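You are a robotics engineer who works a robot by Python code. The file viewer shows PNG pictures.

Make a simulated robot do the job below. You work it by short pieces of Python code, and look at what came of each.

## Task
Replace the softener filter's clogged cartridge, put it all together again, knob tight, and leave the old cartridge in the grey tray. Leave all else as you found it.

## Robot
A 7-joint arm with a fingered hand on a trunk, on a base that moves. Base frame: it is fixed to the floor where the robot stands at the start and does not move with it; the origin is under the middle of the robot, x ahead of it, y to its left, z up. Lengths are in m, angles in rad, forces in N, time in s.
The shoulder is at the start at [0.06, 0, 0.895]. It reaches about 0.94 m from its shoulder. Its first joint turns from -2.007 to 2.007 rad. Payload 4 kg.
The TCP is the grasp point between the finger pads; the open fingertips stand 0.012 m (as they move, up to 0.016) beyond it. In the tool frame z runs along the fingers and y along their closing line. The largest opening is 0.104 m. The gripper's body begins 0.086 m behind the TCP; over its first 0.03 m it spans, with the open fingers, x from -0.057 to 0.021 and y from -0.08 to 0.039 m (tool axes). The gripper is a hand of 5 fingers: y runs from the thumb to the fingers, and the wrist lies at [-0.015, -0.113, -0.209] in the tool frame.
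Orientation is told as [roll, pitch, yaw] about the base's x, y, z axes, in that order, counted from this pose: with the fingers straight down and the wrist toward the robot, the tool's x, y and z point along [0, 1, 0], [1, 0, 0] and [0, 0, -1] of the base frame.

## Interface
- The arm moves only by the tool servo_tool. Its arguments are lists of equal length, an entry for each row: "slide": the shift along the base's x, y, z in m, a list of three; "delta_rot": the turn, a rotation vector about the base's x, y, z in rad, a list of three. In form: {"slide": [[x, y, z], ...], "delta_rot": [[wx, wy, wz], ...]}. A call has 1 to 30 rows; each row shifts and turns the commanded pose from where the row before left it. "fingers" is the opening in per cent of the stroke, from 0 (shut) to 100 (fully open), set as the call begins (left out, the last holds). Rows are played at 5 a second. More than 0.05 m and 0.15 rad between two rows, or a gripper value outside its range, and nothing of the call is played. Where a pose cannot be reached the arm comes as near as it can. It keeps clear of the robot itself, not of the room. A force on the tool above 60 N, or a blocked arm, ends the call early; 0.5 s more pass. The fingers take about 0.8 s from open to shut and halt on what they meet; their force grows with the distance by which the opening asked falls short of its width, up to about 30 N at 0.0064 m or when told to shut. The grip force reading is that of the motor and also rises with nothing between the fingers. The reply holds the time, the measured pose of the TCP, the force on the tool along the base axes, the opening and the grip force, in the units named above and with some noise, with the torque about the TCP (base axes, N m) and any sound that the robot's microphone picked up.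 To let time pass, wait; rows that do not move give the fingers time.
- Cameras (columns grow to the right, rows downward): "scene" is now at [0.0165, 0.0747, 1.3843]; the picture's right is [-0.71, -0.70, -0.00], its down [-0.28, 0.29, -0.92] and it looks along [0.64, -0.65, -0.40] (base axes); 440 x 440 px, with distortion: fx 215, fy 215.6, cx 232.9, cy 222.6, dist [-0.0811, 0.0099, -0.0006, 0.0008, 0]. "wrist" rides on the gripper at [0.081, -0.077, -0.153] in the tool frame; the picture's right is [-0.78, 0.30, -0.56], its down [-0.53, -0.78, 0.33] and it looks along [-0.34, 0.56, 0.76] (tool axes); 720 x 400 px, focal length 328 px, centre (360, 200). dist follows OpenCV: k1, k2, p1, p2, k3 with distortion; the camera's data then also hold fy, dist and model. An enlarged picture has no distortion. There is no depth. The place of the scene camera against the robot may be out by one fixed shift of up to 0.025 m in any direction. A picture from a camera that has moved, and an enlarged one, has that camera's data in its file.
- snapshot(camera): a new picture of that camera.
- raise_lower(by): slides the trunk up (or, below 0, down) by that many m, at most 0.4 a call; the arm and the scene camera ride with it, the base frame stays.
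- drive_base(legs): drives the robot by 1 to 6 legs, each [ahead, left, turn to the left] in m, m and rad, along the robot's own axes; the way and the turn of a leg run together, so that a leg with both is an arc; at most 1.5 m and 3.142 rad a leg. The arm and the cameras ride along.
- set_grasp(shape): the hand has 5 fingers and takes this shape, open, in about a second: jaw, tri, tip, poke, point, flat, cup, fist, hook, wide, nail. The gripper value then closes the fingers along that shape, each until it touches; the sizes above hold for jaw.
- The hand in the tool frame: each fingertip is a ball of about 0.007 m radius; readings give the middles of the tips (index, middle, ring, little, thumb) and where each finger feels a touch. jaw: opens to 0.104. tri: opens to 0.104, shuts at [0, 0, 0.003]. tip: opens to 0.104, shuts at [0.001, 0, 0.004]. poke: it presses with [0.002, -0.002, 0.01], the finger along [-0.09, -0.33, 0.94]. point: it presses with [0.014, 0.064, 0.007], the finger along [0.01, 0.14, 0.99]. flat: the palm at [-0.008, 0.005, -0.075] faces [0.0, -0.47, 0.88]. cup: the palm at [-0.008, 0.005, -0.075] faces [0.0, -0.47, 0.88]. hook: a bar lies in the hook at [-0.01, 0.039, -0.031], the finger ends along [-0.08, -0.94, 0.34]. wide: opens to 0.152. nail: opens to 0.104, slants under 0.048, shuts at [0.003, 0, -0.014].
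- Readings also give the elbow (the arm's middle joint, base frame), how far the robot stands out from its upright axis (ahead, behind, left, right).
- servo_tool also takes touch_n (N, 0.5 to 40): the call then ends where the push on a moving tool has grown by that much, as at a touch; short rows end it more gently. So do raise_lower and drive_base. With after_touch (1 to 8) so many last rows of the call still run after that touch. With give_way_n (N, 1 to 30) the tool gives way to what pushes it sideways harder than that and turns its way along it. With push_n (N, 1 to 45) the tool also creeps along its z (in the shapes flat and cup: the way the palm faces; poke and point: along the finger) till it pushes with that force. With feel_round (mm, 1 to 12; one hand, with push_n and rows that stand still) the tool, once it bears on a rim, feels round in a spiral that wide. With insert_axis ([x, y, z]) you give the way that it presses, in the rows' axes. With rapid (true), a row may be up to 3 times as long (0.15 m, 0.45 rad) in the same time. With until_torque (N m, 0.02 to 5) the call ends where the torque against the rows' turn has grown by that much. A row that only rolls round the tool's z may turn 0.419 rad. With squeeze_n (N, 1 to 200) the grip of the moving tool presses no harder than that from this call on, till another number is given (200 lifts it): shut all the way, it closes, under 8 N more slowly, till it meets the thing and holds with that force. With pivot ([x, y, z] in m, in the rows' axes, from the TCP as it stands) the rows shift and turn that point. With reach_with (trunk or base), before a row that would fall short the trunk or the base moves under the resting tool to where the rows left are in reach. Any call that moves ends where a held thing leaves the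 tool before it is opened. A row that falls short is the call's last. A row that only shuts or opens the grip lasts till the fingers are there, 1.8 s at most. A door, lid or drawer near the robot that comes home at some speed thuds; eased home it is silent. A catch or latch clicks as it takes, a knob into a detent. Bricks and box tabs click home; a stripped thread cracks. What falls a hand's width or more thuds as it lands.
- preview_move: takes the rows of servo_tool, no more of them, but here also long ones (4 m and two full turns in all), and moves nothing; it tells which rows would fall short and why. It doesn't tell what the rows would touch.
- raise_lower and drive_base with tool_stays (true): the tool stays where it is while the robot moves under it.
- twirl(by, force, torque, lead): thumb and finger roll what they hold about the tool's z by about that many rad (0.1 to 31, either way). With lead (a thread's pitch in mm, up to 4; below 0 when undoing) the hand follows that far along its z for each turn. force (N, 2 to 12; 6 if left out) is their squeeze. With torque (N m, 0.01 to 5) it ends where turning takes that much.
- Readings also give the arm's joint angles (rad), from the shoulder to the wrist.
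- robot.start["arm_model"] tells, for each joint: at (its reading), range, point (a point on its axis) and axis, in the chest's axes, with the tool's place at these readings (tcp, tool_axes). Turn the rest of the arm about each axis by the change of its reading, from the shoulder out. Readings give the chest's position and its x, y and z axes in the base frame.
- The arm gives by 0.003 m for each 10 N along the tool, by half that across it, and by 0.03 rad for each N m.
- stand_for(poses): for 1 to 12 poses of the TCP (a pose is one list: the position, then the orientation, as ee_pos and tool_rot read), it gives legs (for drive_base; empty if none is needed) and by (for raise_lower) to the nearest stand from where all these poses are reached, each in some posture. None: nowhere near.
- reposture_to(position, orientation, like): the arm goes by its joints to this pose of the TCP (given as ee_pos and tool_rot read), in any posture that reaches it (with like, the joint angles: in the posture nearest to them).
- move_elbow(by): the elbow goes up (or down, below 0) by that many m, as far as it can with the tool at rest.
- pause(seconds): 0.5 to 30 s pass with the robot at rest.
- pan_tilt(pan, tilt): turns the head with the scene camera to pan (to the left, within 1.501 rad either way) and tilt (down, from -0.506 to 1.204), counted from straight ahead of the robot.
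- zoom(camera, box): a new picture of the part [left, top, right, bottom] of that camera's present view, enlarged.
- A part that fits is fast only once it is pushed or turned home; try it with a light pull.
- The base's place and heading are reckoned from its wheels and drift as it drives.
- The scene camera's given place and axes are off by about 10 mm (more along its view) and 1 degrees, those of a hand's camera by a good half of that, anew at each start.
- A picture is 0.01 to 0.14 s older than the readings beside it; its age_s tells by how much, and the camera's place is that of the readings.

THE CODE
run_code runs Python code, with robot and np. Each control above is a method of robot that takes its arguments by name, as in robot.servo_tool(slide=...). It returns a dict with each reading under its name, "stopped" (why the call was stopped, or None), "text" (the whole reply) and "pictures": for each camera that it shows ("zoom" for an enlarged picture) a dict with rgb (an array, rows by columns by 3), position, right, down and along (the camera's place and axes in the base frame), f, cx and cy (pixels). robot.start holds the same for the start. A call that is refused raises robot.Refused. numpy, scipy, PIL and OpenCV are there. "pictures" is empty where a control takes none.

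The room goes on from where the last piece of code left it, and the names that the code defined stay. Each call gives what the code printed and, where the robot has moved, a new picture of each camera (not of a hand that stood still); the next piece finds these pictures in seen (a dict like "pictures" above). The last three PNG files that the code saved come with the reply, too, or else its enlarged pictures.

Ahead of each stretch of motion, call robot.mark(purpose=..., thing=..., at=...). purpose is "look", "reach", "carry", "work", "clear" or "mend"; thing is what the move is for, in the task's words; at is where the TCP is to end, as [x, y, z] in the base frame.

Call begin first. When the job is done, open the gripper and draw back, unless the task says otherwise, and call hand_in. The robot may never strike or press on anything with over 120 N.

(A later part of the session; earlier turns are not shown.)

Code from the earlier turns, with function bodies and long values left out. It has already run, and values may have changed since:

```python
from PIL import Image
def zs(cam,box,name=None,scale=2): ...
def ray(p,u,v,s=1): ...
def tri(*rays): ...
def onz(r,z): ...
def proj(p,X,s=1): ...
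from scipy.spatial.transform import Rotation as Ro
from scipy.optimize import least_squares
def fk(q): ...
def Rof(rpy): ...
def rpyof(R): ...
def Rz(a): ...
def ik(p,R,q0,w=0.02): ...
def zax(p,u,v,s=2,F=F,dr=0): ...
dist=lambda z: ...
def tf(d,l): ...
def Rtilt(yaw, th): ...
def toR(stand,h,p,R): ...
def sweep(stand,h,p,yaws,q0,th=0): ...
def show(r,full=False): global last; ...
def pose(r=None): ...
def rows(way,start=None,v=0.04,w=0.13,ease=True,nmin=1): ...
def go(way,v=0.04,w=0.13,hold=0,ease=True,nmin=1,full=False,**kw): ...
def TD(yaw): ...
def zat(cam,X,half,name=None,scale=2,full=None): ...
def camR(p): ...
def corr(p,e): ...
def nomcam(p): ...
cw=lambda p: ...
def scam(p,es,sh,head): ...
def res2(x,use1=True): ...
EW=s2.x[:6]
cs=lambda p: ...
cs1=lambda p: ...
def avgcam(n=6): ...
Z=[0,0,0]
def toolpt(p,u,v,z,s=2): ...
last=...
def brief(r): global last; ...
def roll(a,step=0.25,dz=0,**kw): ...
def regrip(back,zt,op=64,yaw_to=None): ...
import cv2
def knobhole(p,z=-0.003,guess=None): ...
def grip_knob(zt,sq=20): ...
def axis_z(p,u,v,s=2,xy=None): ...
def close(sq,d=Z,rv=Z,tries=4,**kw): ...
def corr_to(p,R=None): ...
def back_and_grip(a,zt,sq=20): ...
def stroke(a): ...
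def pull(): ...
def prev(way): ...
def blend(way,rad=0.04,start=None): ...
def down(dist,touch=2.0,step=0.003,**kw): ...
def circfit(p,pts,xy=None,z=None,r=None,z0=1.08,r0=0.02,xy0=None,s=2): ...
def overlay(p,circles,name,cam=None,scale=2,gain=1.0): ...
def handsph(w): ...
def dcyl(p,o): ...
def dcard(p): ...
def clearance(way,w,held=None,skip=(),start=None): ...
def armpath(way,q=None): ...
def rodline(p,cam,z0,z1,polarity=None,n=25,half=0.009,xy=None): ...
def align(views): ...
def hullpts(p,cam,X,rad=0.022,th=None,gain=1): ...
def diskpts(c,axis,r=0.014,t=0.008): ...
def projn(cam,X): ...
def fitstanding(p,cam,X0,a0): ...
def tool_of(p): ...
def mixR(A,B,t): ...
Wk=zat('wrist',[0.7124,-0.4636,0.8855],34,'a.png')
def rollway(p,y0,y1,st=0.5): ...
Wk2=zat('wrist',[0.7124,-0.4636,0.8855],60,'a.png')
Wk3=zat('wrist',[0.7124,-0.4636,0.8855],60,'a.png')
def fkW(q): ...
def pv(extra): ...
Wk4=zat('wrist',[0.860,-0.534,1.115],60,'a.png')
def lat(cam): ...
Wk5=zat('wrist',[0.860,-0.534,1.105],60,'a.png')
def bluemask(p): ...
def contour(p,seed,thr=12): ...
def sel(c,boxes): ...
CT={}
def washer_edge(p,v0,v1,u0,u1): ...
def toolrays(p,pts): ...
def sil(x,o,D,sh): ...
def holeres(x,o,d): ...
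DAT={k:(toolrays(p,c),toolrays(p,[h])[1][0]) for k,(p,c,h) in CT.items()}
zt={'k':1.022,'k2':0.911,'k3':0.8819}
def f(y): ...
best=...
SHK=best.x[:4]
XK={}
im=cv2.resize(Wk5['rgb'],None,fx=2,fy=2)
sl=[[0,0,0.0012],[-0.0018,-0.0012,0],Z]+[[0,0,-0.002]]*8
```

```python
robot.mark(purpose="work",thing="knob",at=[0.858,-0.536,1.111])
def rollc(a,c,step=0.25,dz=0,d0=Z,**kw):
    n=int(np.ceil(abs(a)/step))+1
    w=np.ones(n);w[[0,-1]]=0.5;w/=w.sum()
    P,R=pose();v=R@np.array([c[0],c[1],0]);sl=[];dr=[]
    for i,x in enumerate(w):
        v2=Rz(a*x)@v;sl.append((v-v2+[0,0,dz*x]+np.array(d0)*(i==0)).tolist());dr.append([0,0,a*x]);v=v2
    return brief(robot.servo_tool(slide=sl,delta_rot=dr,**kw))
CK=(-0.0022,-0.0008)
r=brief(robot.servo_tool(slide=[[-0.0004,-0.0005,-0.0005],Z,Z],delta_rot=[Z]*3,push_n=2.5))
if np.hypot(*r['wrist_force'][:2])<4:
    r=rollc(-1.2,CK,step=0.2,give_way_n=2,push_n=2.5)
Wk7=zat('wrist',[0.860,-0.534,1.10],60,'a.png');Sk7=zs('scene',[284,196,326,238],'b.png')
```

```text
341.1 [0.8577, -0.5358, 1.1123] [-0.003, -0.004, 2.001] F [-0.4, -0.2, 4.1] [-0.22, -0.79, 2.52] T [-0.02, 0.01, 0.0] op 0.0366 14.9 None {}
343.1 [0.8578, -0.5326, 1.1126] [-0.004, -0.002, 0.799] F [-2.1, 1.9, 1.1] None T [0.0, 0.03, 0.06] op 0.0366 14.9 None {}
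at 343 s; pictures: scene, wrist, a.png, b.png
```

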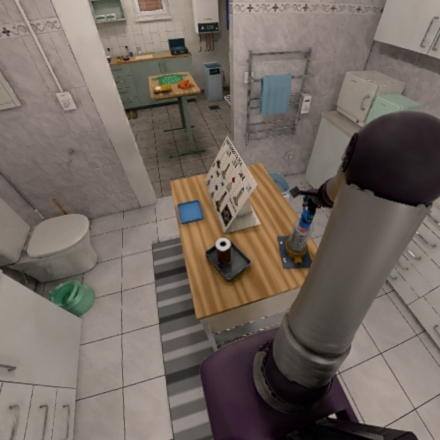

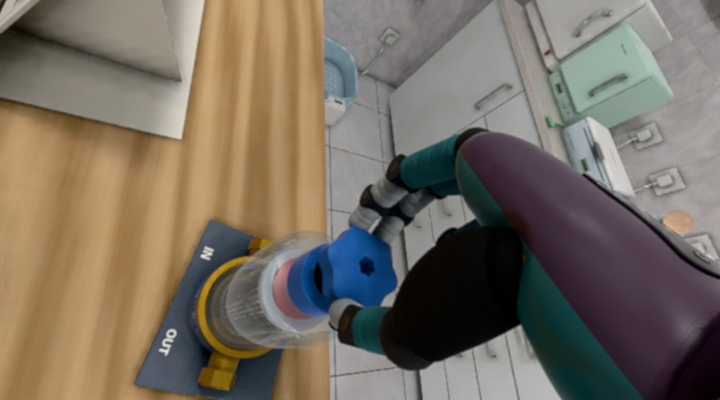

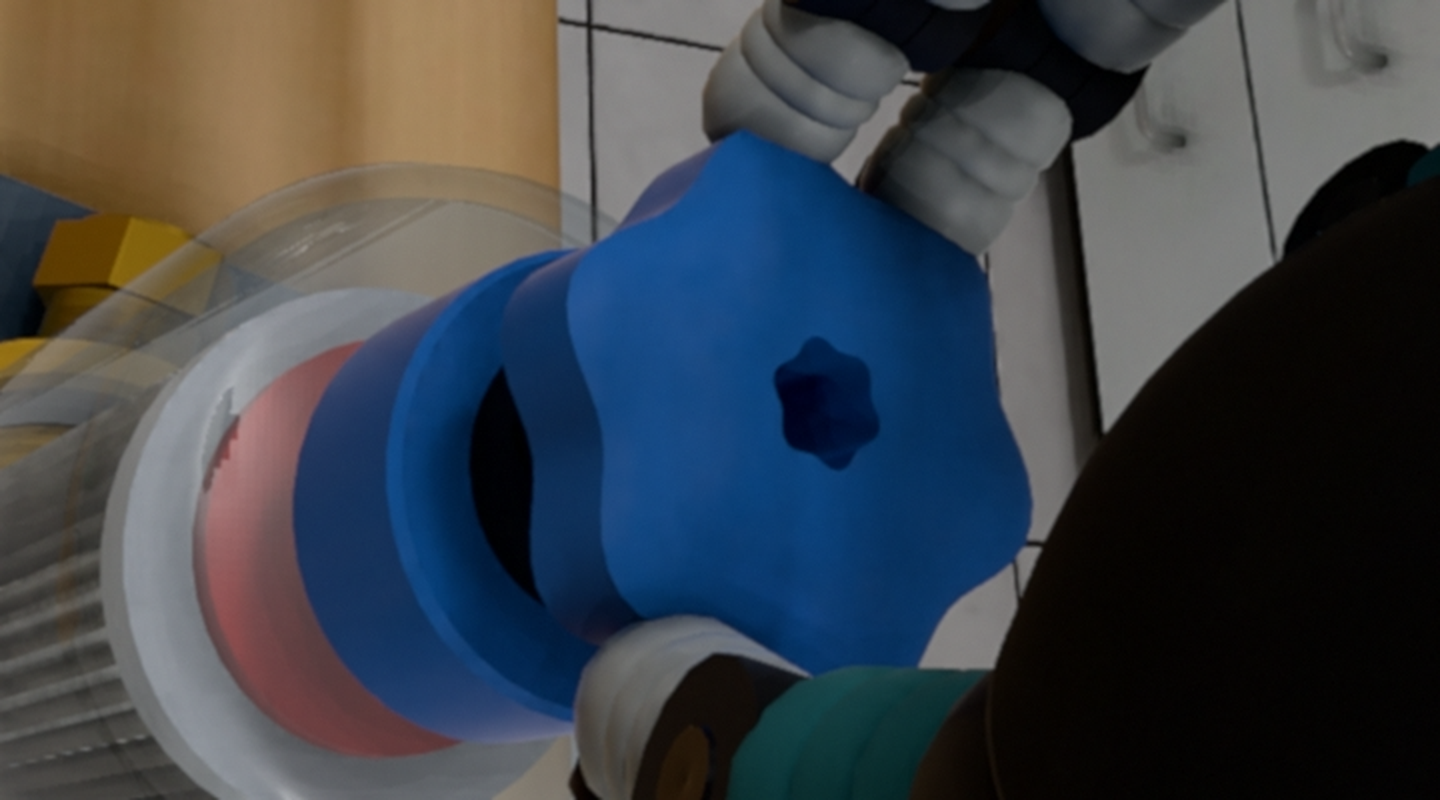

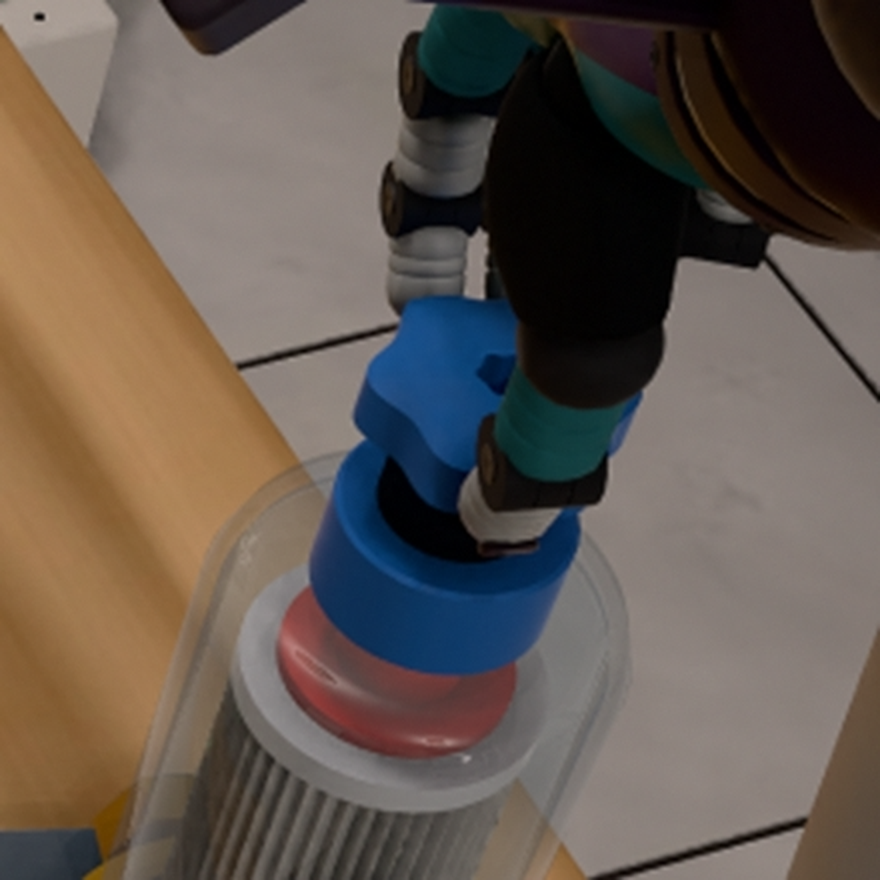

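```python
r=rollc(-1.3,CK,step=0.22,give_way_n=2,push_n=2.5,d0=[-0.0003,0.0003,0])
if np.hypot(*r['wrist_force'][:2])<5 and r['opening']>0.03 and not r['stopped']:
    r=rollc(-1.25,CK,step=0.22,give_way_n=2,push_n=2.5)
print(r['joint angles'],r['touch'])
if np.hypot(*r['wrist_force'][:2])<5 and r['opening']>0.03 and not r['stopped']:
    fr=pull()
Wk8=zat('wrist',[0.860,-0.534,1.10],60,'a.png');Sk8=zs('scene',[284,196,326,238],'b.png')
```

```text
345.1 [0.8616, -0.5335, 1.1122] [0.007, -0.002, -0.501] F [0.8, 0.7, 3.3] None T [0.02, 0.01, 0.06] op 0.0366 15.1 None {}
347.0 [0.8612, -0.5374, 1.1119] [0.011, 0.0, -1.748] F [0.7, 0.5, 2.5] None T [-0.01, 0.01, 0.03] op 0.0368 15.0 None {}
[-0.112, 1.314, -1.412, 1.147, 0.663, 1.756, 1.915] [[0.0071, 0.0206, 0.0042], [-0.008, 0.0216, 0.0025], None, None, [0.0001, -0.0224, 0.0033]]
   pull [0.8606, -0.5362, 1.1131] [2.1, -0.3, -2.9] rose 0.0012 free False
at 349 s; pictures: scene, wrist, a.png, b.png
```

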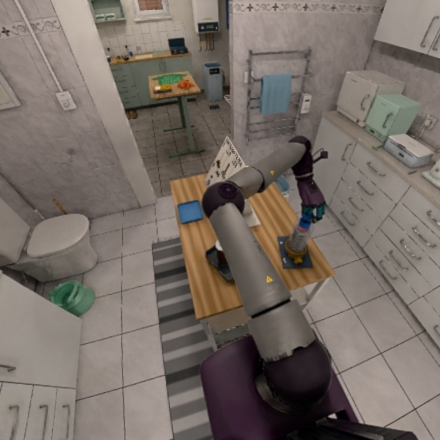

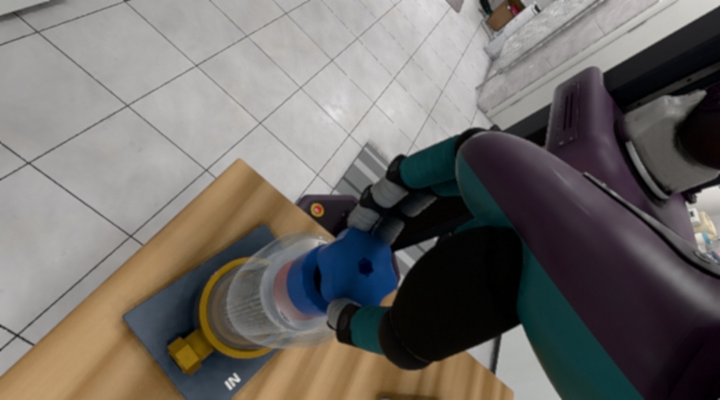

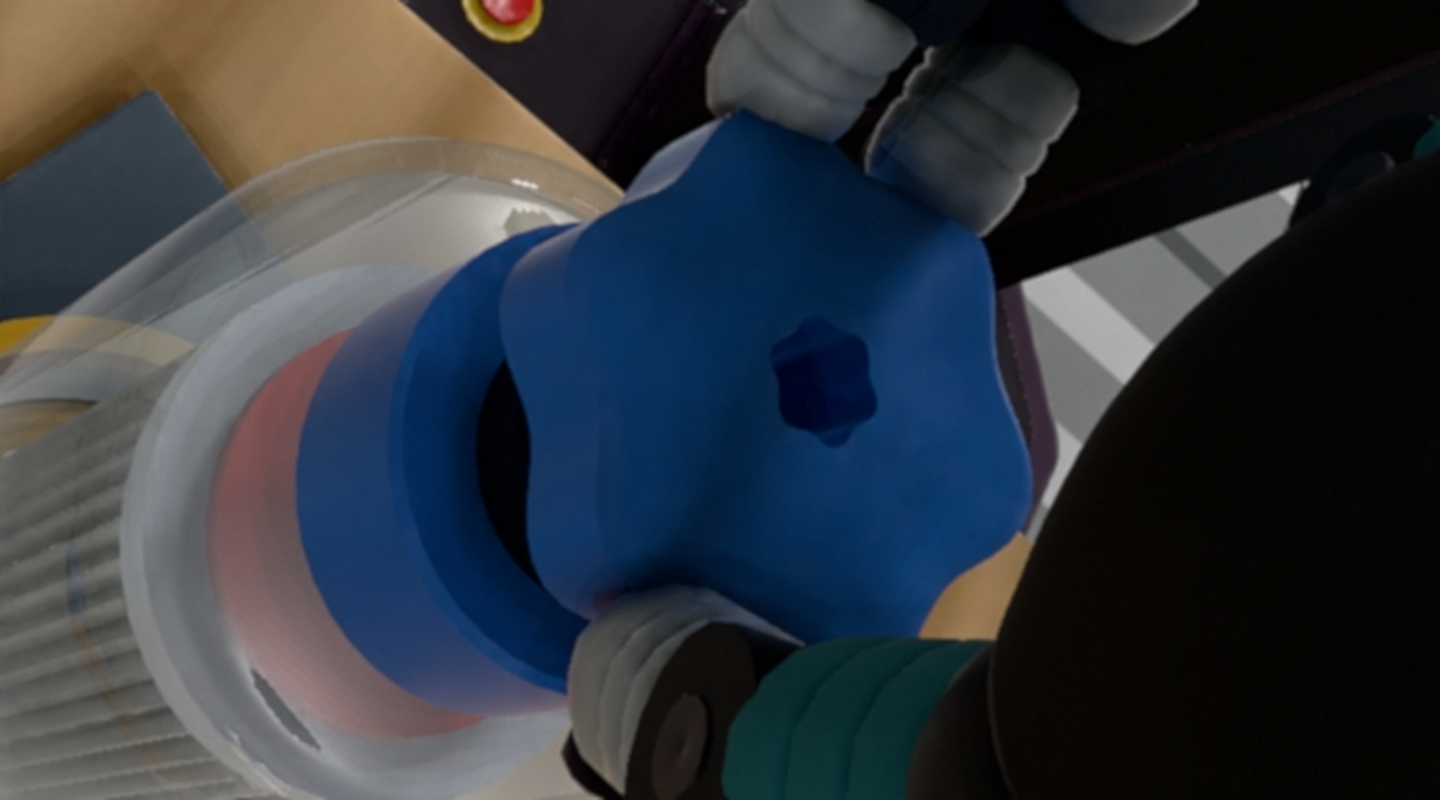

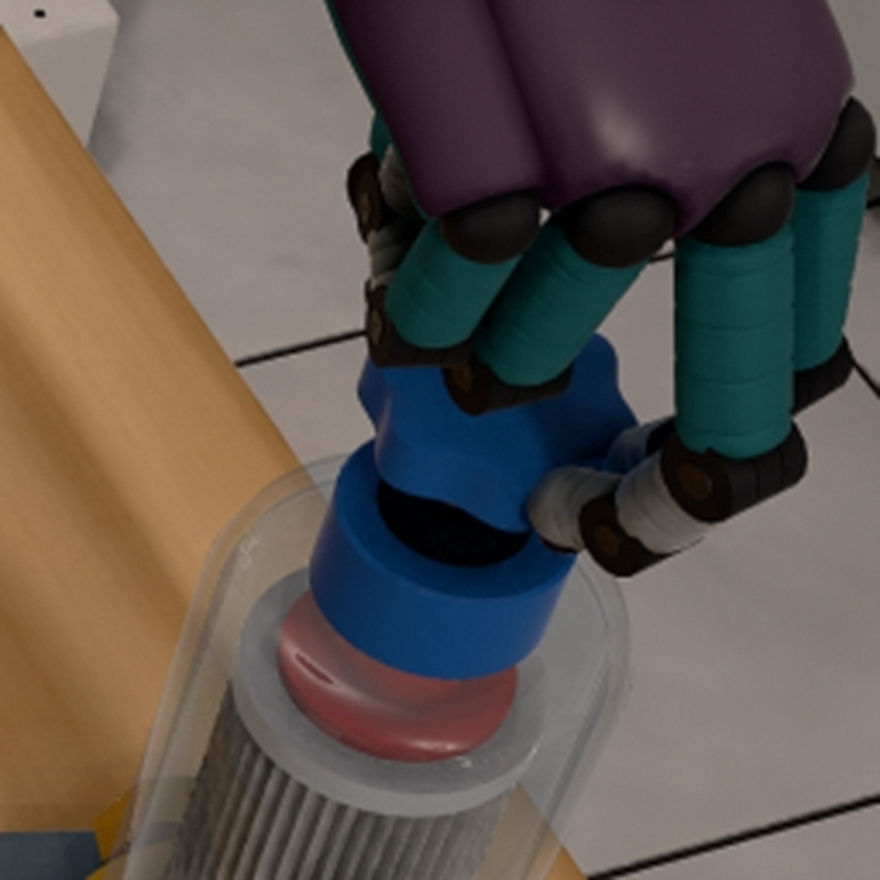

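```python
robot.mark(purpose="work",thing="knob",at=[0.8595,-0.5345,1.107])
def cwstroke(a,ut=0.15):
    for h in range(2):
        r=roll(a/2,step=0.25,give_way_n=2,until_torque=ut)
        if r['stopped'] or r['opening']<0.03 or np.hypot(*r['wrist_force'][:2])>5 or r['torque'][2]>0.13: return False
    return True
def yawnow(): 
    y=last['tool_rot'][2];return y
for zt_ in (1.1105,1.1095):
    ok=back_and_grip(3.1-yawnow(),zt_,sq=20)
    if not ok: print('grip not ok');break
    ok=cwstroke(-4.85)
    if not ok: print('stroke ended');break
print(last['joint angles'])
Wk8=zat('wrist',[0.860,-0.534,1.10],60,'a.png');Sk8=zs('scene',[268,185,342,259],'b.png')
```

```text
350.0 [0.861, -0.5351, 1.1136] [0.003, 0.002, -1.748] F [0.6, -0.5, 0.2] [0.58, 0.23, -0.73] T [0.02, -0.01, 0.01] op 0.0661 0.0 None {}
354.0 [0.8592, -0.538, 1.1095] [0.001, 0.0, 3.099] F [0.4, 0.1, -0.3] None T [-0.01, -0.01, -0.03] op 0.0662 0.0 None {}
357.8 [0.8594, -0.5334, 1.1128] [0.003, -0.001, 3.097] F [-2.1, 0.4, -0.2] [-1.04, 0.98, 0.22] T [0.02, 0.02, 0.02] op 0.036 13.5 None {}
   touch [[0.0081, 0.0213, 0.0047], [-0.008, 0.019, 0.0036], None, None, [0.0011, -0.0236, 0.0027]] tips [[0.0091, 0.0247, 0.0044], [-0.0084, 0.0233, 0.0038], [0.0002, -0.0274, 0.0035]]
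360.7 [0.8615, -0.536, 1.1119] [0.004, -0.002, 0.666] F [1.2, -3.1, 0.6] None T [-0.02, 0.04, 0.04] op 0.0339 19.5 None {}
363.5 [0.8556, -0.5367, 1.112] [0.014, -0.003, -1.752] F [-6.6, 0.1, 0.0] None T [-0.03, 0.08, 0.05] op 0.0343 20.0 None {}
stroke ended
[-0.122, 1.306, -1.398, 1.161, 0.651, 1.747, 1.929]
at 363 s; pictures: scene, wrist, a.png, b.png
```

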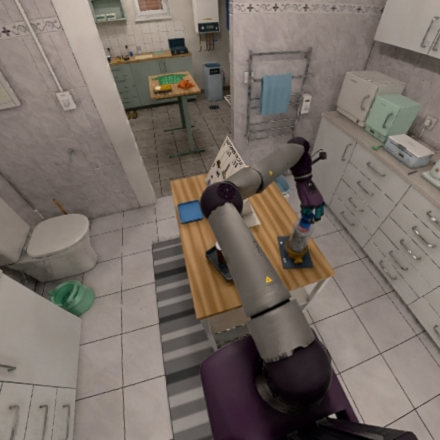

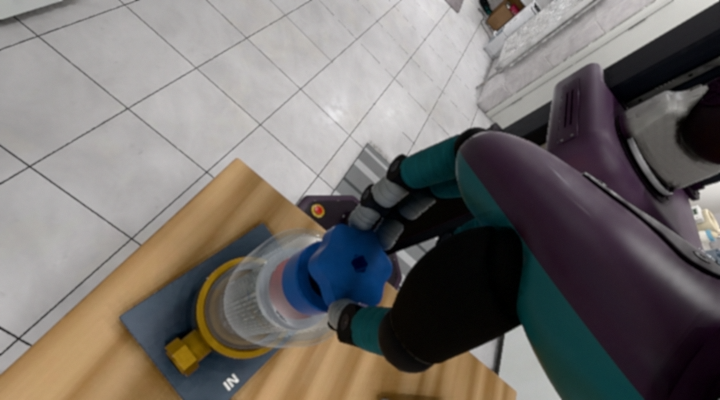

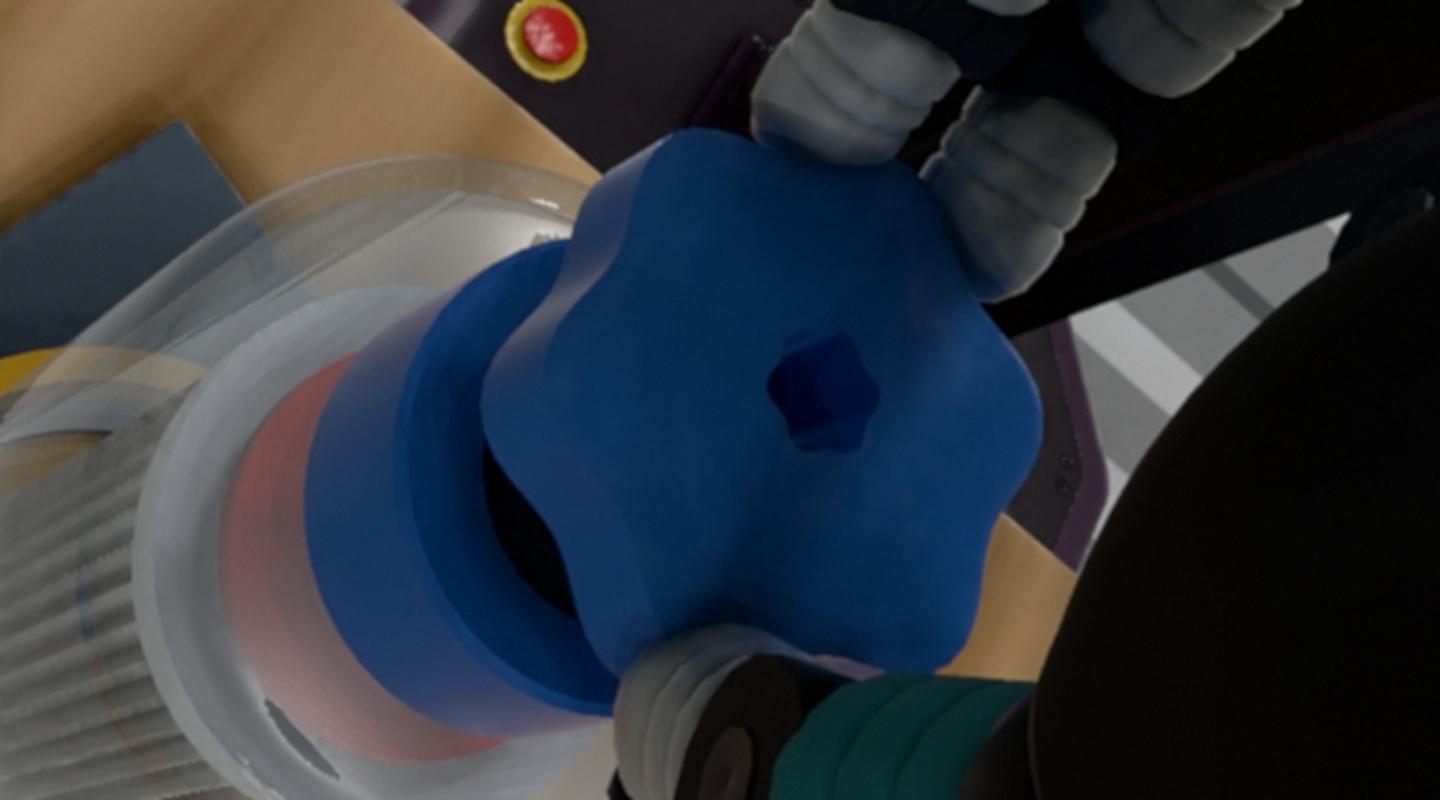

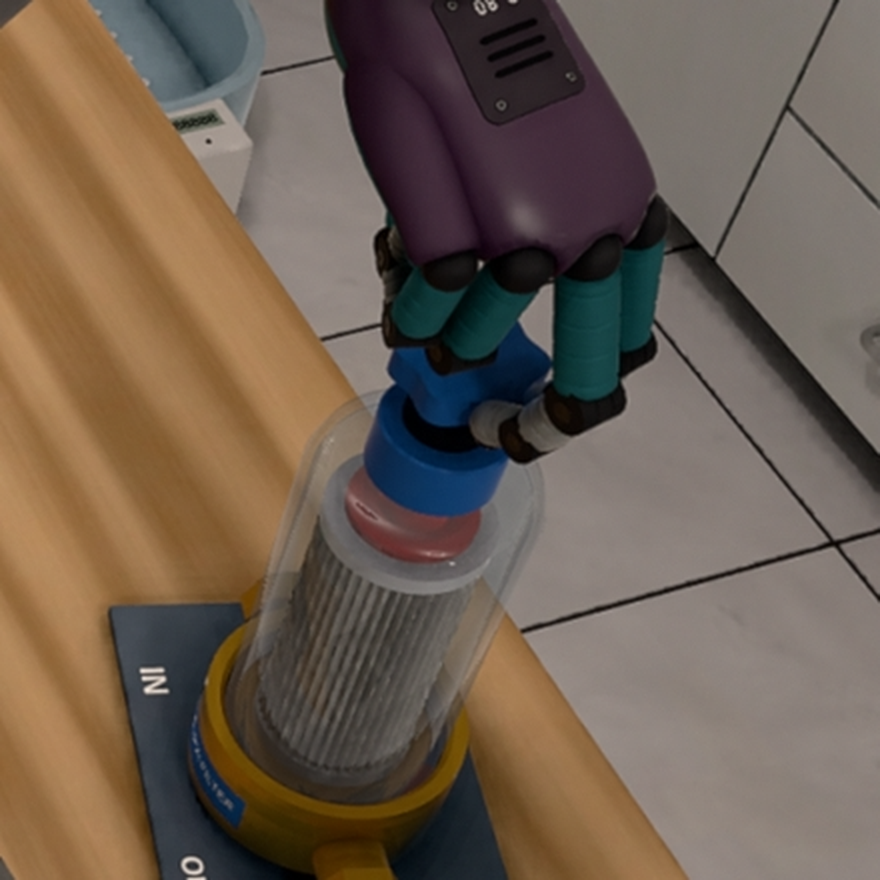

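```python
KR=np.array([0.8597,-0.5349])
def tipcentre(r):
    t=np.array([r['fingertips'][i][:2] for i in (0,1,4)])
    A=2*(t[1:]-t[0]);b=(t[1:]**2).sum(1)-(t[0]**2).sum();return np.linalg.solve(A,b)
def knobc(r):
    P,R=pose(r);c1=(R.T@np.r_[KR-P[:2],0])[:2];c2=tipcentre(r);print('   centre by pose',c1,'by tips',c2);return (c1+c2)/2
def regrip(y1,zt,sq=20,relieve=Z):
    r=robot.servo_tool(slide=[list(relieve),Z,Z],delta_rot=[Z]*3,fingers=60)
    while r['opening']<0.056: r=robot.servo_tool(slide=[Z],delta_rot=[Z])
    brief(r);a=y1-r['tool_rot'][2]
    tgt=np.r_[KR,zt]-TD(y1)@np.array([-0.0005,-0.001,0])
    d,rv=corr_to(tgt)
    n=int(np.ceil(abs(a)/0.36))+1;w=np.ones(n);w[[0,-1]]=0.5;w/=w.sum()
    brief(robot.servo_tool(slide=[(d*x).tolist() for x in w]+[Z,Z],delta_rot=[(rv*(i==0)+[0,0,a*x]).tolist() for i,x in enumerate(w)]+[Z,Z]))
    d,rv=corr_to(tgt)
    r=close(sq,0.6*d,0.6*rv,tries=7)
    t=r.get('touch') or [None]*5
    return r['opening']>0.03 and all(t[i] is not None for i in (0,1,4)) and np.hypot(*r['wrist_force'][:2])<4.5
def cwstroke(a,ut=0.15,parts=2):
    for h in range(parts):
        r=rollc(a/parts,knobc(last),step=0.22,give_way_n=1.5,until_torque=ut)
        if r['stopped'] or r['opening']<0.03 or np.hypot(*r['wrist_force'][:2])>5 or r['torque'][2]>0.13: return False
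    return True
ok=regrip(3.1,1.1085,relieve=[-0.001,0,0])
if ok: ok=cwstroke(-4.85)
print(ok)
Wk8=zat('wrist',[0.860,-0.534,1.10],60,'a.png');Sk8=zs('scene',[268,185,342,259],'b.png')
```

```text
365.7 [0.8569, -0.5383, 1.1116] [0.017, -0.003, -1.751] F [-0.1, -0.1, 0.1] [-0.15, -0.02, -0.1] T [-0.02, 0.01, 0.02] op 0.0632 0.0 None {}
369.8 [0.8592, -0.5334, 1.1094] [0.0, -0.004, 3.103] F [0.7, -0.1, -0.3] [-0.2, -0.24, 0.52] T [0.01, -0.01, -0.02] op 0.0632 0.1 None {}
371.5 [0.8595, -0.534, 1.1085] [0.002, -0.003, 3.102] F [0.0, -0.6, 0.5] [-0.11, 0.02, 0.13] T [-0.03, -0.04, -0.01] op 0.0361 19.8 None {}
   touch [[0.0068, 0.0215, 0.0039], [-0.0063, 0.0208, 0.0026], None, None, [-0.0004, -0.0227, 0.0033]] tips [[0.009, 0.0253, 0.0037], [-0.0098, 0.0244, 0.0029], [-0.0006, -0.0279, 0.0029]]
   centre by pose [ 0.0009 -0.0002] by tips [ 0.0008 -0.0007]
374.7 [0.8608, -0.5353, 1.1083] [0.015, 0.009, 0.669] F [1.2, -1.5, 0.0] None T [0.02, 0.0, 0.04] op 0.0349 20.5 None {}
   centre by pose [ 0.001  -0.0006] by tips [ 0.0009 -0.0007]
377.9 [0.8585, -0.5358, 1.1089] [0.026, 0.006, -1.753] F [-1.5, 0.1, -0.9] None T [0.01, -0.01, 0.05] op 0.0348 20.2 None {}
True
at 378 s; pictures: scene, wrist, a.png, b.png
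```

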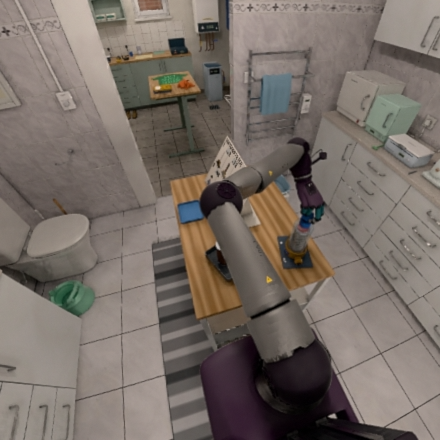

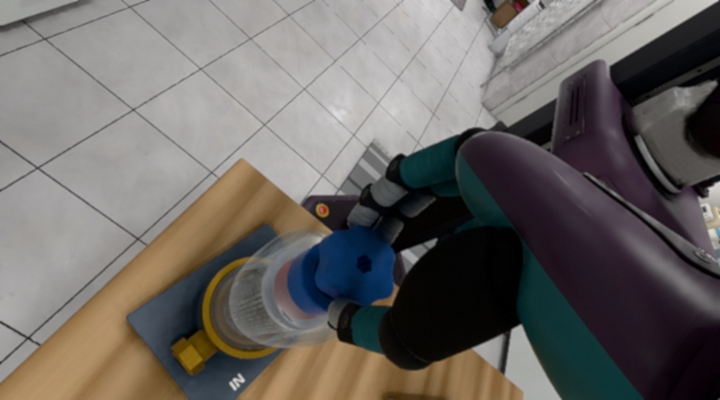

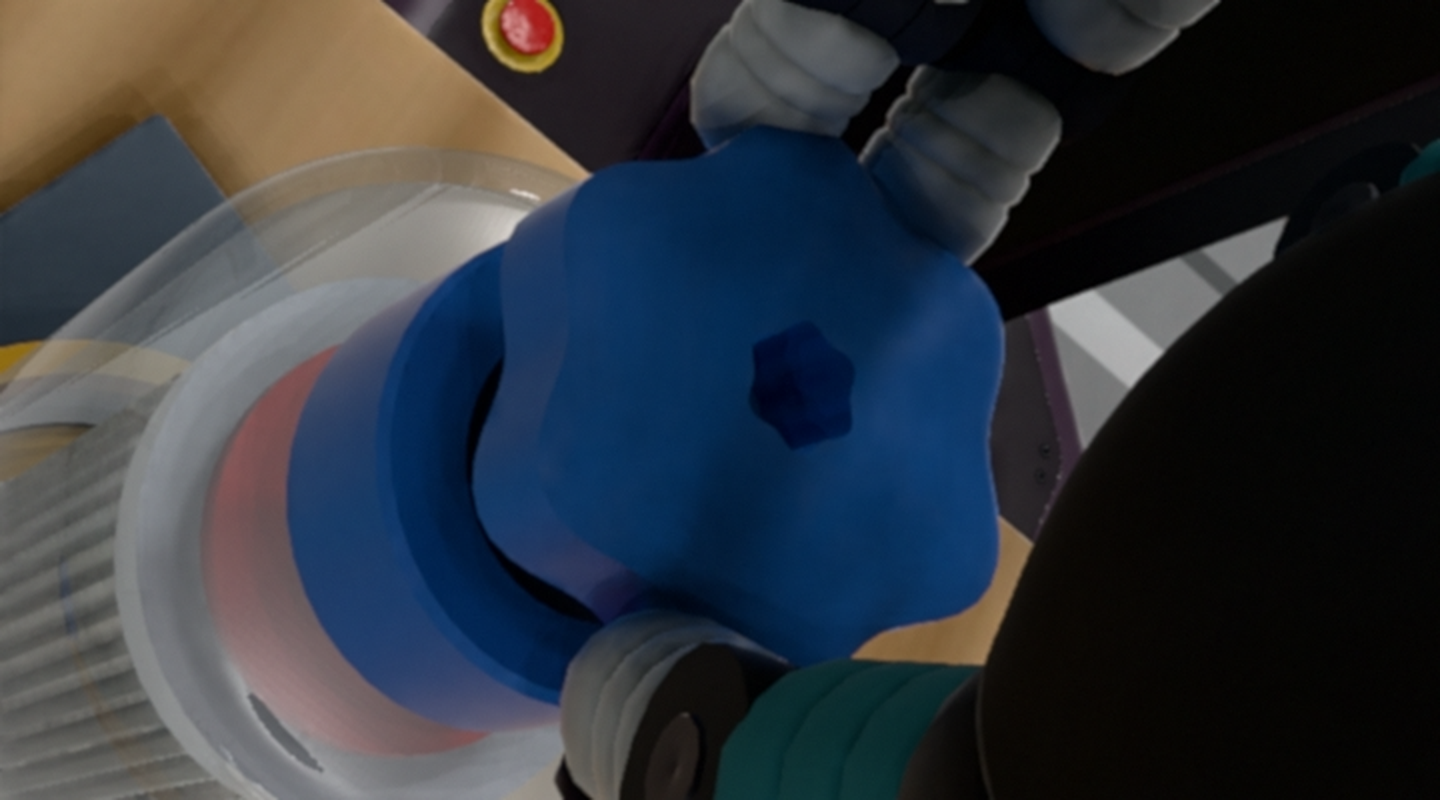

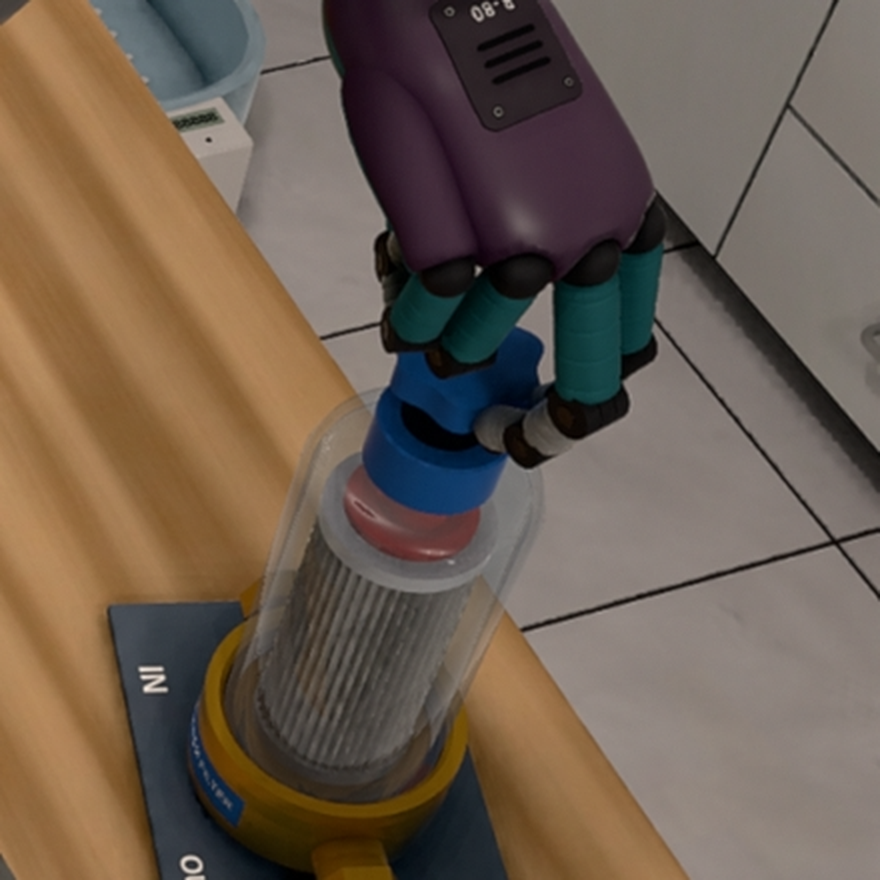

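```python
for zt_ in (1.1072,1.1062):
    ok=regrip(3.1,zt_)
    if not ok: print('grip not ok');break
    ok=cwstroke(-4.85,ut=0.13)
    if not ok: print('stroke ended');break
print(ok)
Wk8=zat('wrist',[0.860,-0.534,1.10],60,'a.png');Sk8=zs('scene',[268,185,342,259],'b.png')
```

```text
379.6 [0.8592, -0.5368, 1.1083] [0.018, 0.005, -1.753] F [-0.3, 0.1, 0.3] [-0.41, 0.4, -0.65] T [0.01, 0.0, 0.02] op 0.0643 0.0 None {}
383.5 [0.8596, -0.5354, 1.1086] [0.007, 0.0, 3.103] F [0.2, 0.2, 0.0] [0.55, -0.62, 0.51] T [-0.04, -0.02, -0.05] op 0.0643 0.0 None {}
385.7 [0.8587, -0.5354, 1.1069] [0.008, 0.0, 3.1] F [-0.7, -0.7, -0.3] [-0.72, -0.22, -0.14] T [-0.01, 0.0, 0.0] op 0.036 19.9 None {}
   touch [[0.0065, 0.0199, 0.004], [-0.0087, 0.0208, 0.0039], None, None, [0.0004, -0.0226, 0.0034]] tips [[0.0087, 0.0246, 0.0043], [-0.0095, 0.0247, 0.0043], [0.0003, -0.0285, 0.0032]]
   centre by pose [-0.0005 -0.001 ] by tips [-0.0005 -0.0012]
388.9 [0.859, -0.5337, 1.1065] [0.007, 0.004, 0.677] F [2.2, 1.2, -1.5] None T [0.05, 0.0, 0.06] op 0.0355 19.8 None {}
   centre by pose [-0.0014 -0.0002] by tips [-0.0001 -0.0006]
392.1 [0.8603, -0.5369, 1.1082] [0.033, 0.0, -1.745] F [-2.8, -2.1, 0.7] None T [0.01, 0.05, 0.03] op 0.0344 19.8 None {}
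393.8 [0.8601, -0.5363, 1.1071] [0.028, 0.001, -1.751] F [0.6, 0.4, -0.1] [-0.53, -0.53, -1.3] T [0.03, -0.06, 0.02] op 0.0625 0.1 None {}
398.3 [0.8607, -0.535, 1.1066] [0.0, 0.002, 3.101] F [-0.5, -0.4, 0.2] [0.12, -0.69, 0.04] T [-0.02, 0.0, 0.01] op 0.0626 0.0 None {}
399.9 [0.8601, -0.5375, 1.1044] [0.002, 0.002, 3.101] F [0.0, -0.8, -1.0] [-0.28, 0.01, 0.0] T [0.01, -0.03, 0.0] op 0.0376 19.9 None {}
   touch [[0.0078, 0.0208, 0.0048], [-0.0077, 0.0213, 0.0044], None, None, [-0.0011, -0.0232, 0.0034]] tips [[0.0087, 0.0252, 0.0042], [-0.0087, 0.0252, 0.0042], [0.0008, -0.0278, 0.0032]]
   centre by pose [-0.0026  0.0005] by tips [-0.     -0.0006]
403.1 [0.8581, -0.5347, 1.1051] [0.014, -0.001, 0.676] F [0.8, 2.2, 0.7] None T [-0.01, -0.03, 0.04] op 0.0343 20.2 None {}
   centre by pose [-0.0012  0.0011] by tips [-0.0021 -0.0006]
406.6 [0.8613, -0.5358, 1.1059] [0.017, -0.002, -1.749] F [0.0, 0.3, -0.1] None T [-0.02, 0.0, 0.06] op 0.0341 20.4 None {}
True
at 407 s; pictures: scene, wrist, a.png, b.png
```

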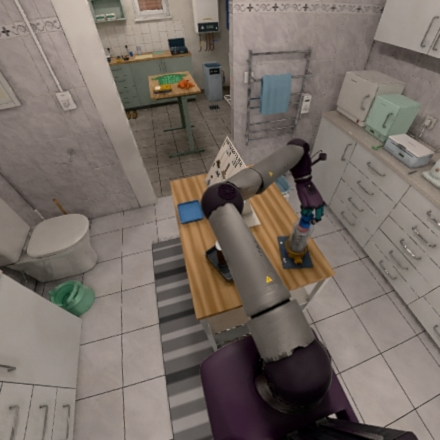

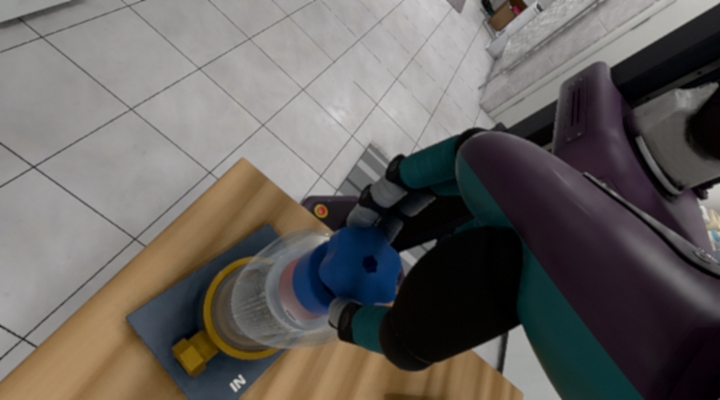

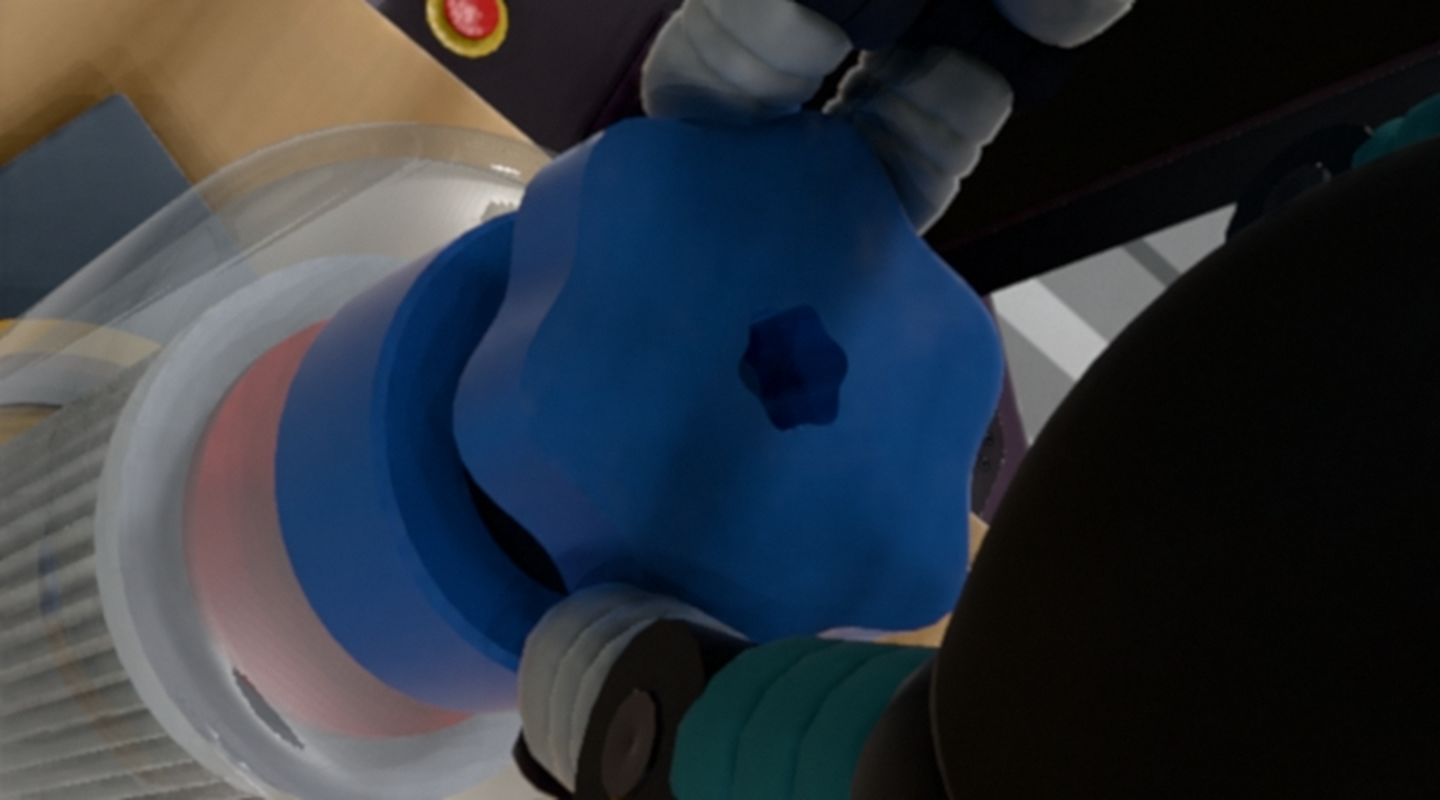

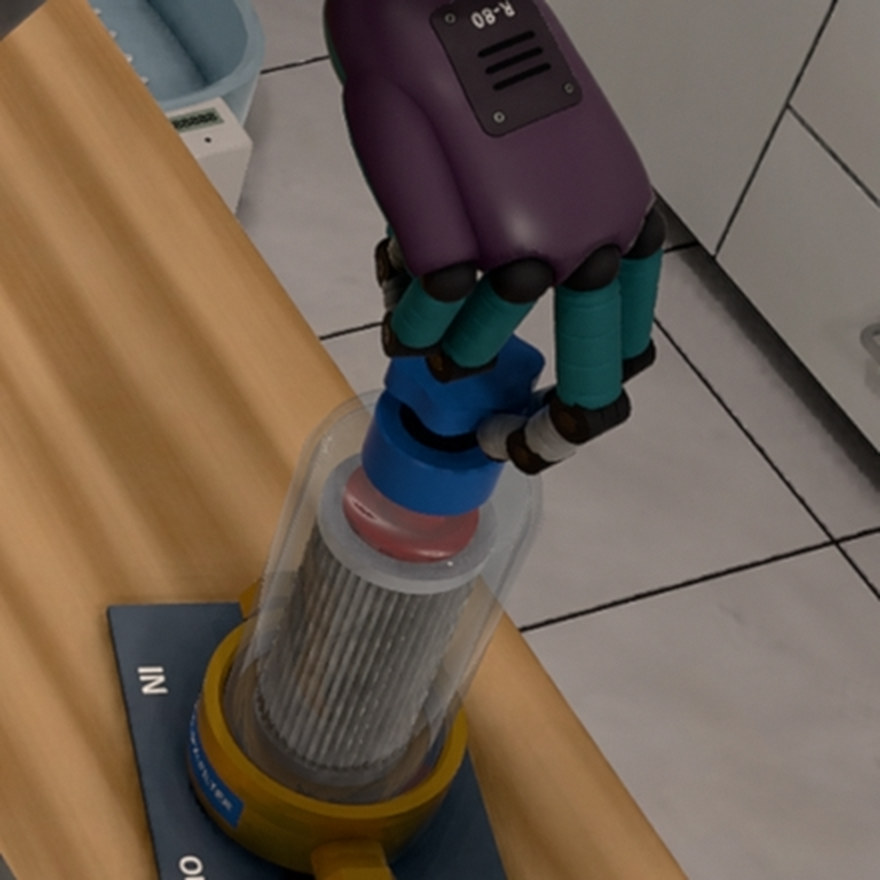

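```python
ok=regrip(3.1,1.1052,sq=24)
print(ok)
Wg=zat('wrist',[0.860,-0.534,1.10],60,'c.png')
if ok:
    for h in range(3):
        r=rollc(-1.62,knobc(last),step=0.16,give_way_n=1.5,until_torque=0.12)
        if r['stopped'] or r['opening']<0.03 or np.hypot(*r['wrist_force'][:2])>5 or r['torque'][2]>0.11: break
Wk8=zat('wrist',[0.860,-0.534,1.10],60,'a.png');Sk8=zs('scene',[268,185,342,259],'b.png')
```

```text
408.2 [0.8601, -0.5359, 1.1054] [0.019, -0.002, -1.749] F [0.6, -0.3, 0.4] [-0.2, -0.21, -0.13] T [-0.03, 0.02, -0.01] op 0.0635 0.0 None {}
412.5 [0.859, -0.5344, 1.1051] [0.008, -0.002, 3.1] F [-0.3, -0.1, -0.1] [-0.01, 0.27, -0.24] T [0.0, -0.03, 0.01] op 0.0635 0.0 None {}
414.0 [0.859, -0.536, 1.1045] [0.001, 0.002, 3.1] F [-2.1, 0.5, -0.6] [-1.41, 0.24, 0.31] T [0.01, 0.04, 0.04] op 0.0369 23.1 None {}
   touch [[0.0079, 0.0208, 0.004], [-0.0091, 0.0204, 0.0038], None, None, [0.001, -0.0221, 0.0031]] tips [[0.0088, 0.025, 0.0041], [-0.0085, 0.0239, 0.0037], [-0.0002, -0.0276, 0.0028]]
True
   centre by pose [-0.0011 -0.0007] by tips [ 0.0018 -0.0009]
417.3 [0.8592, -0.5339, 1.1048] [0.0, 0.007, 1.479] F [-0.4, 1.2, -0.7] None T [0.09, 0.0, 0.05] op 0.0334 24.1 None {}
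   centre by pose [-0.0006 -0.0009] by tips [ 0.0005 -0.0007]
419.6 [0.8613, -0.5348, 1.1047] [0.007, 0.006, 0.452] F [-1.3, 4.2, 0.1] None T [0.03, -0.04, 0.26] op 0.0325 24.3 stopped in row 9: the torque grew by the amount asked; the commanded pose is now the measured one {'stopped in row 9': 'the torque grew by the amount asked; the commanded pose is now the measured one'}
at 420 s; pictures: scene, wrist, c.png, a.png, b.png
```

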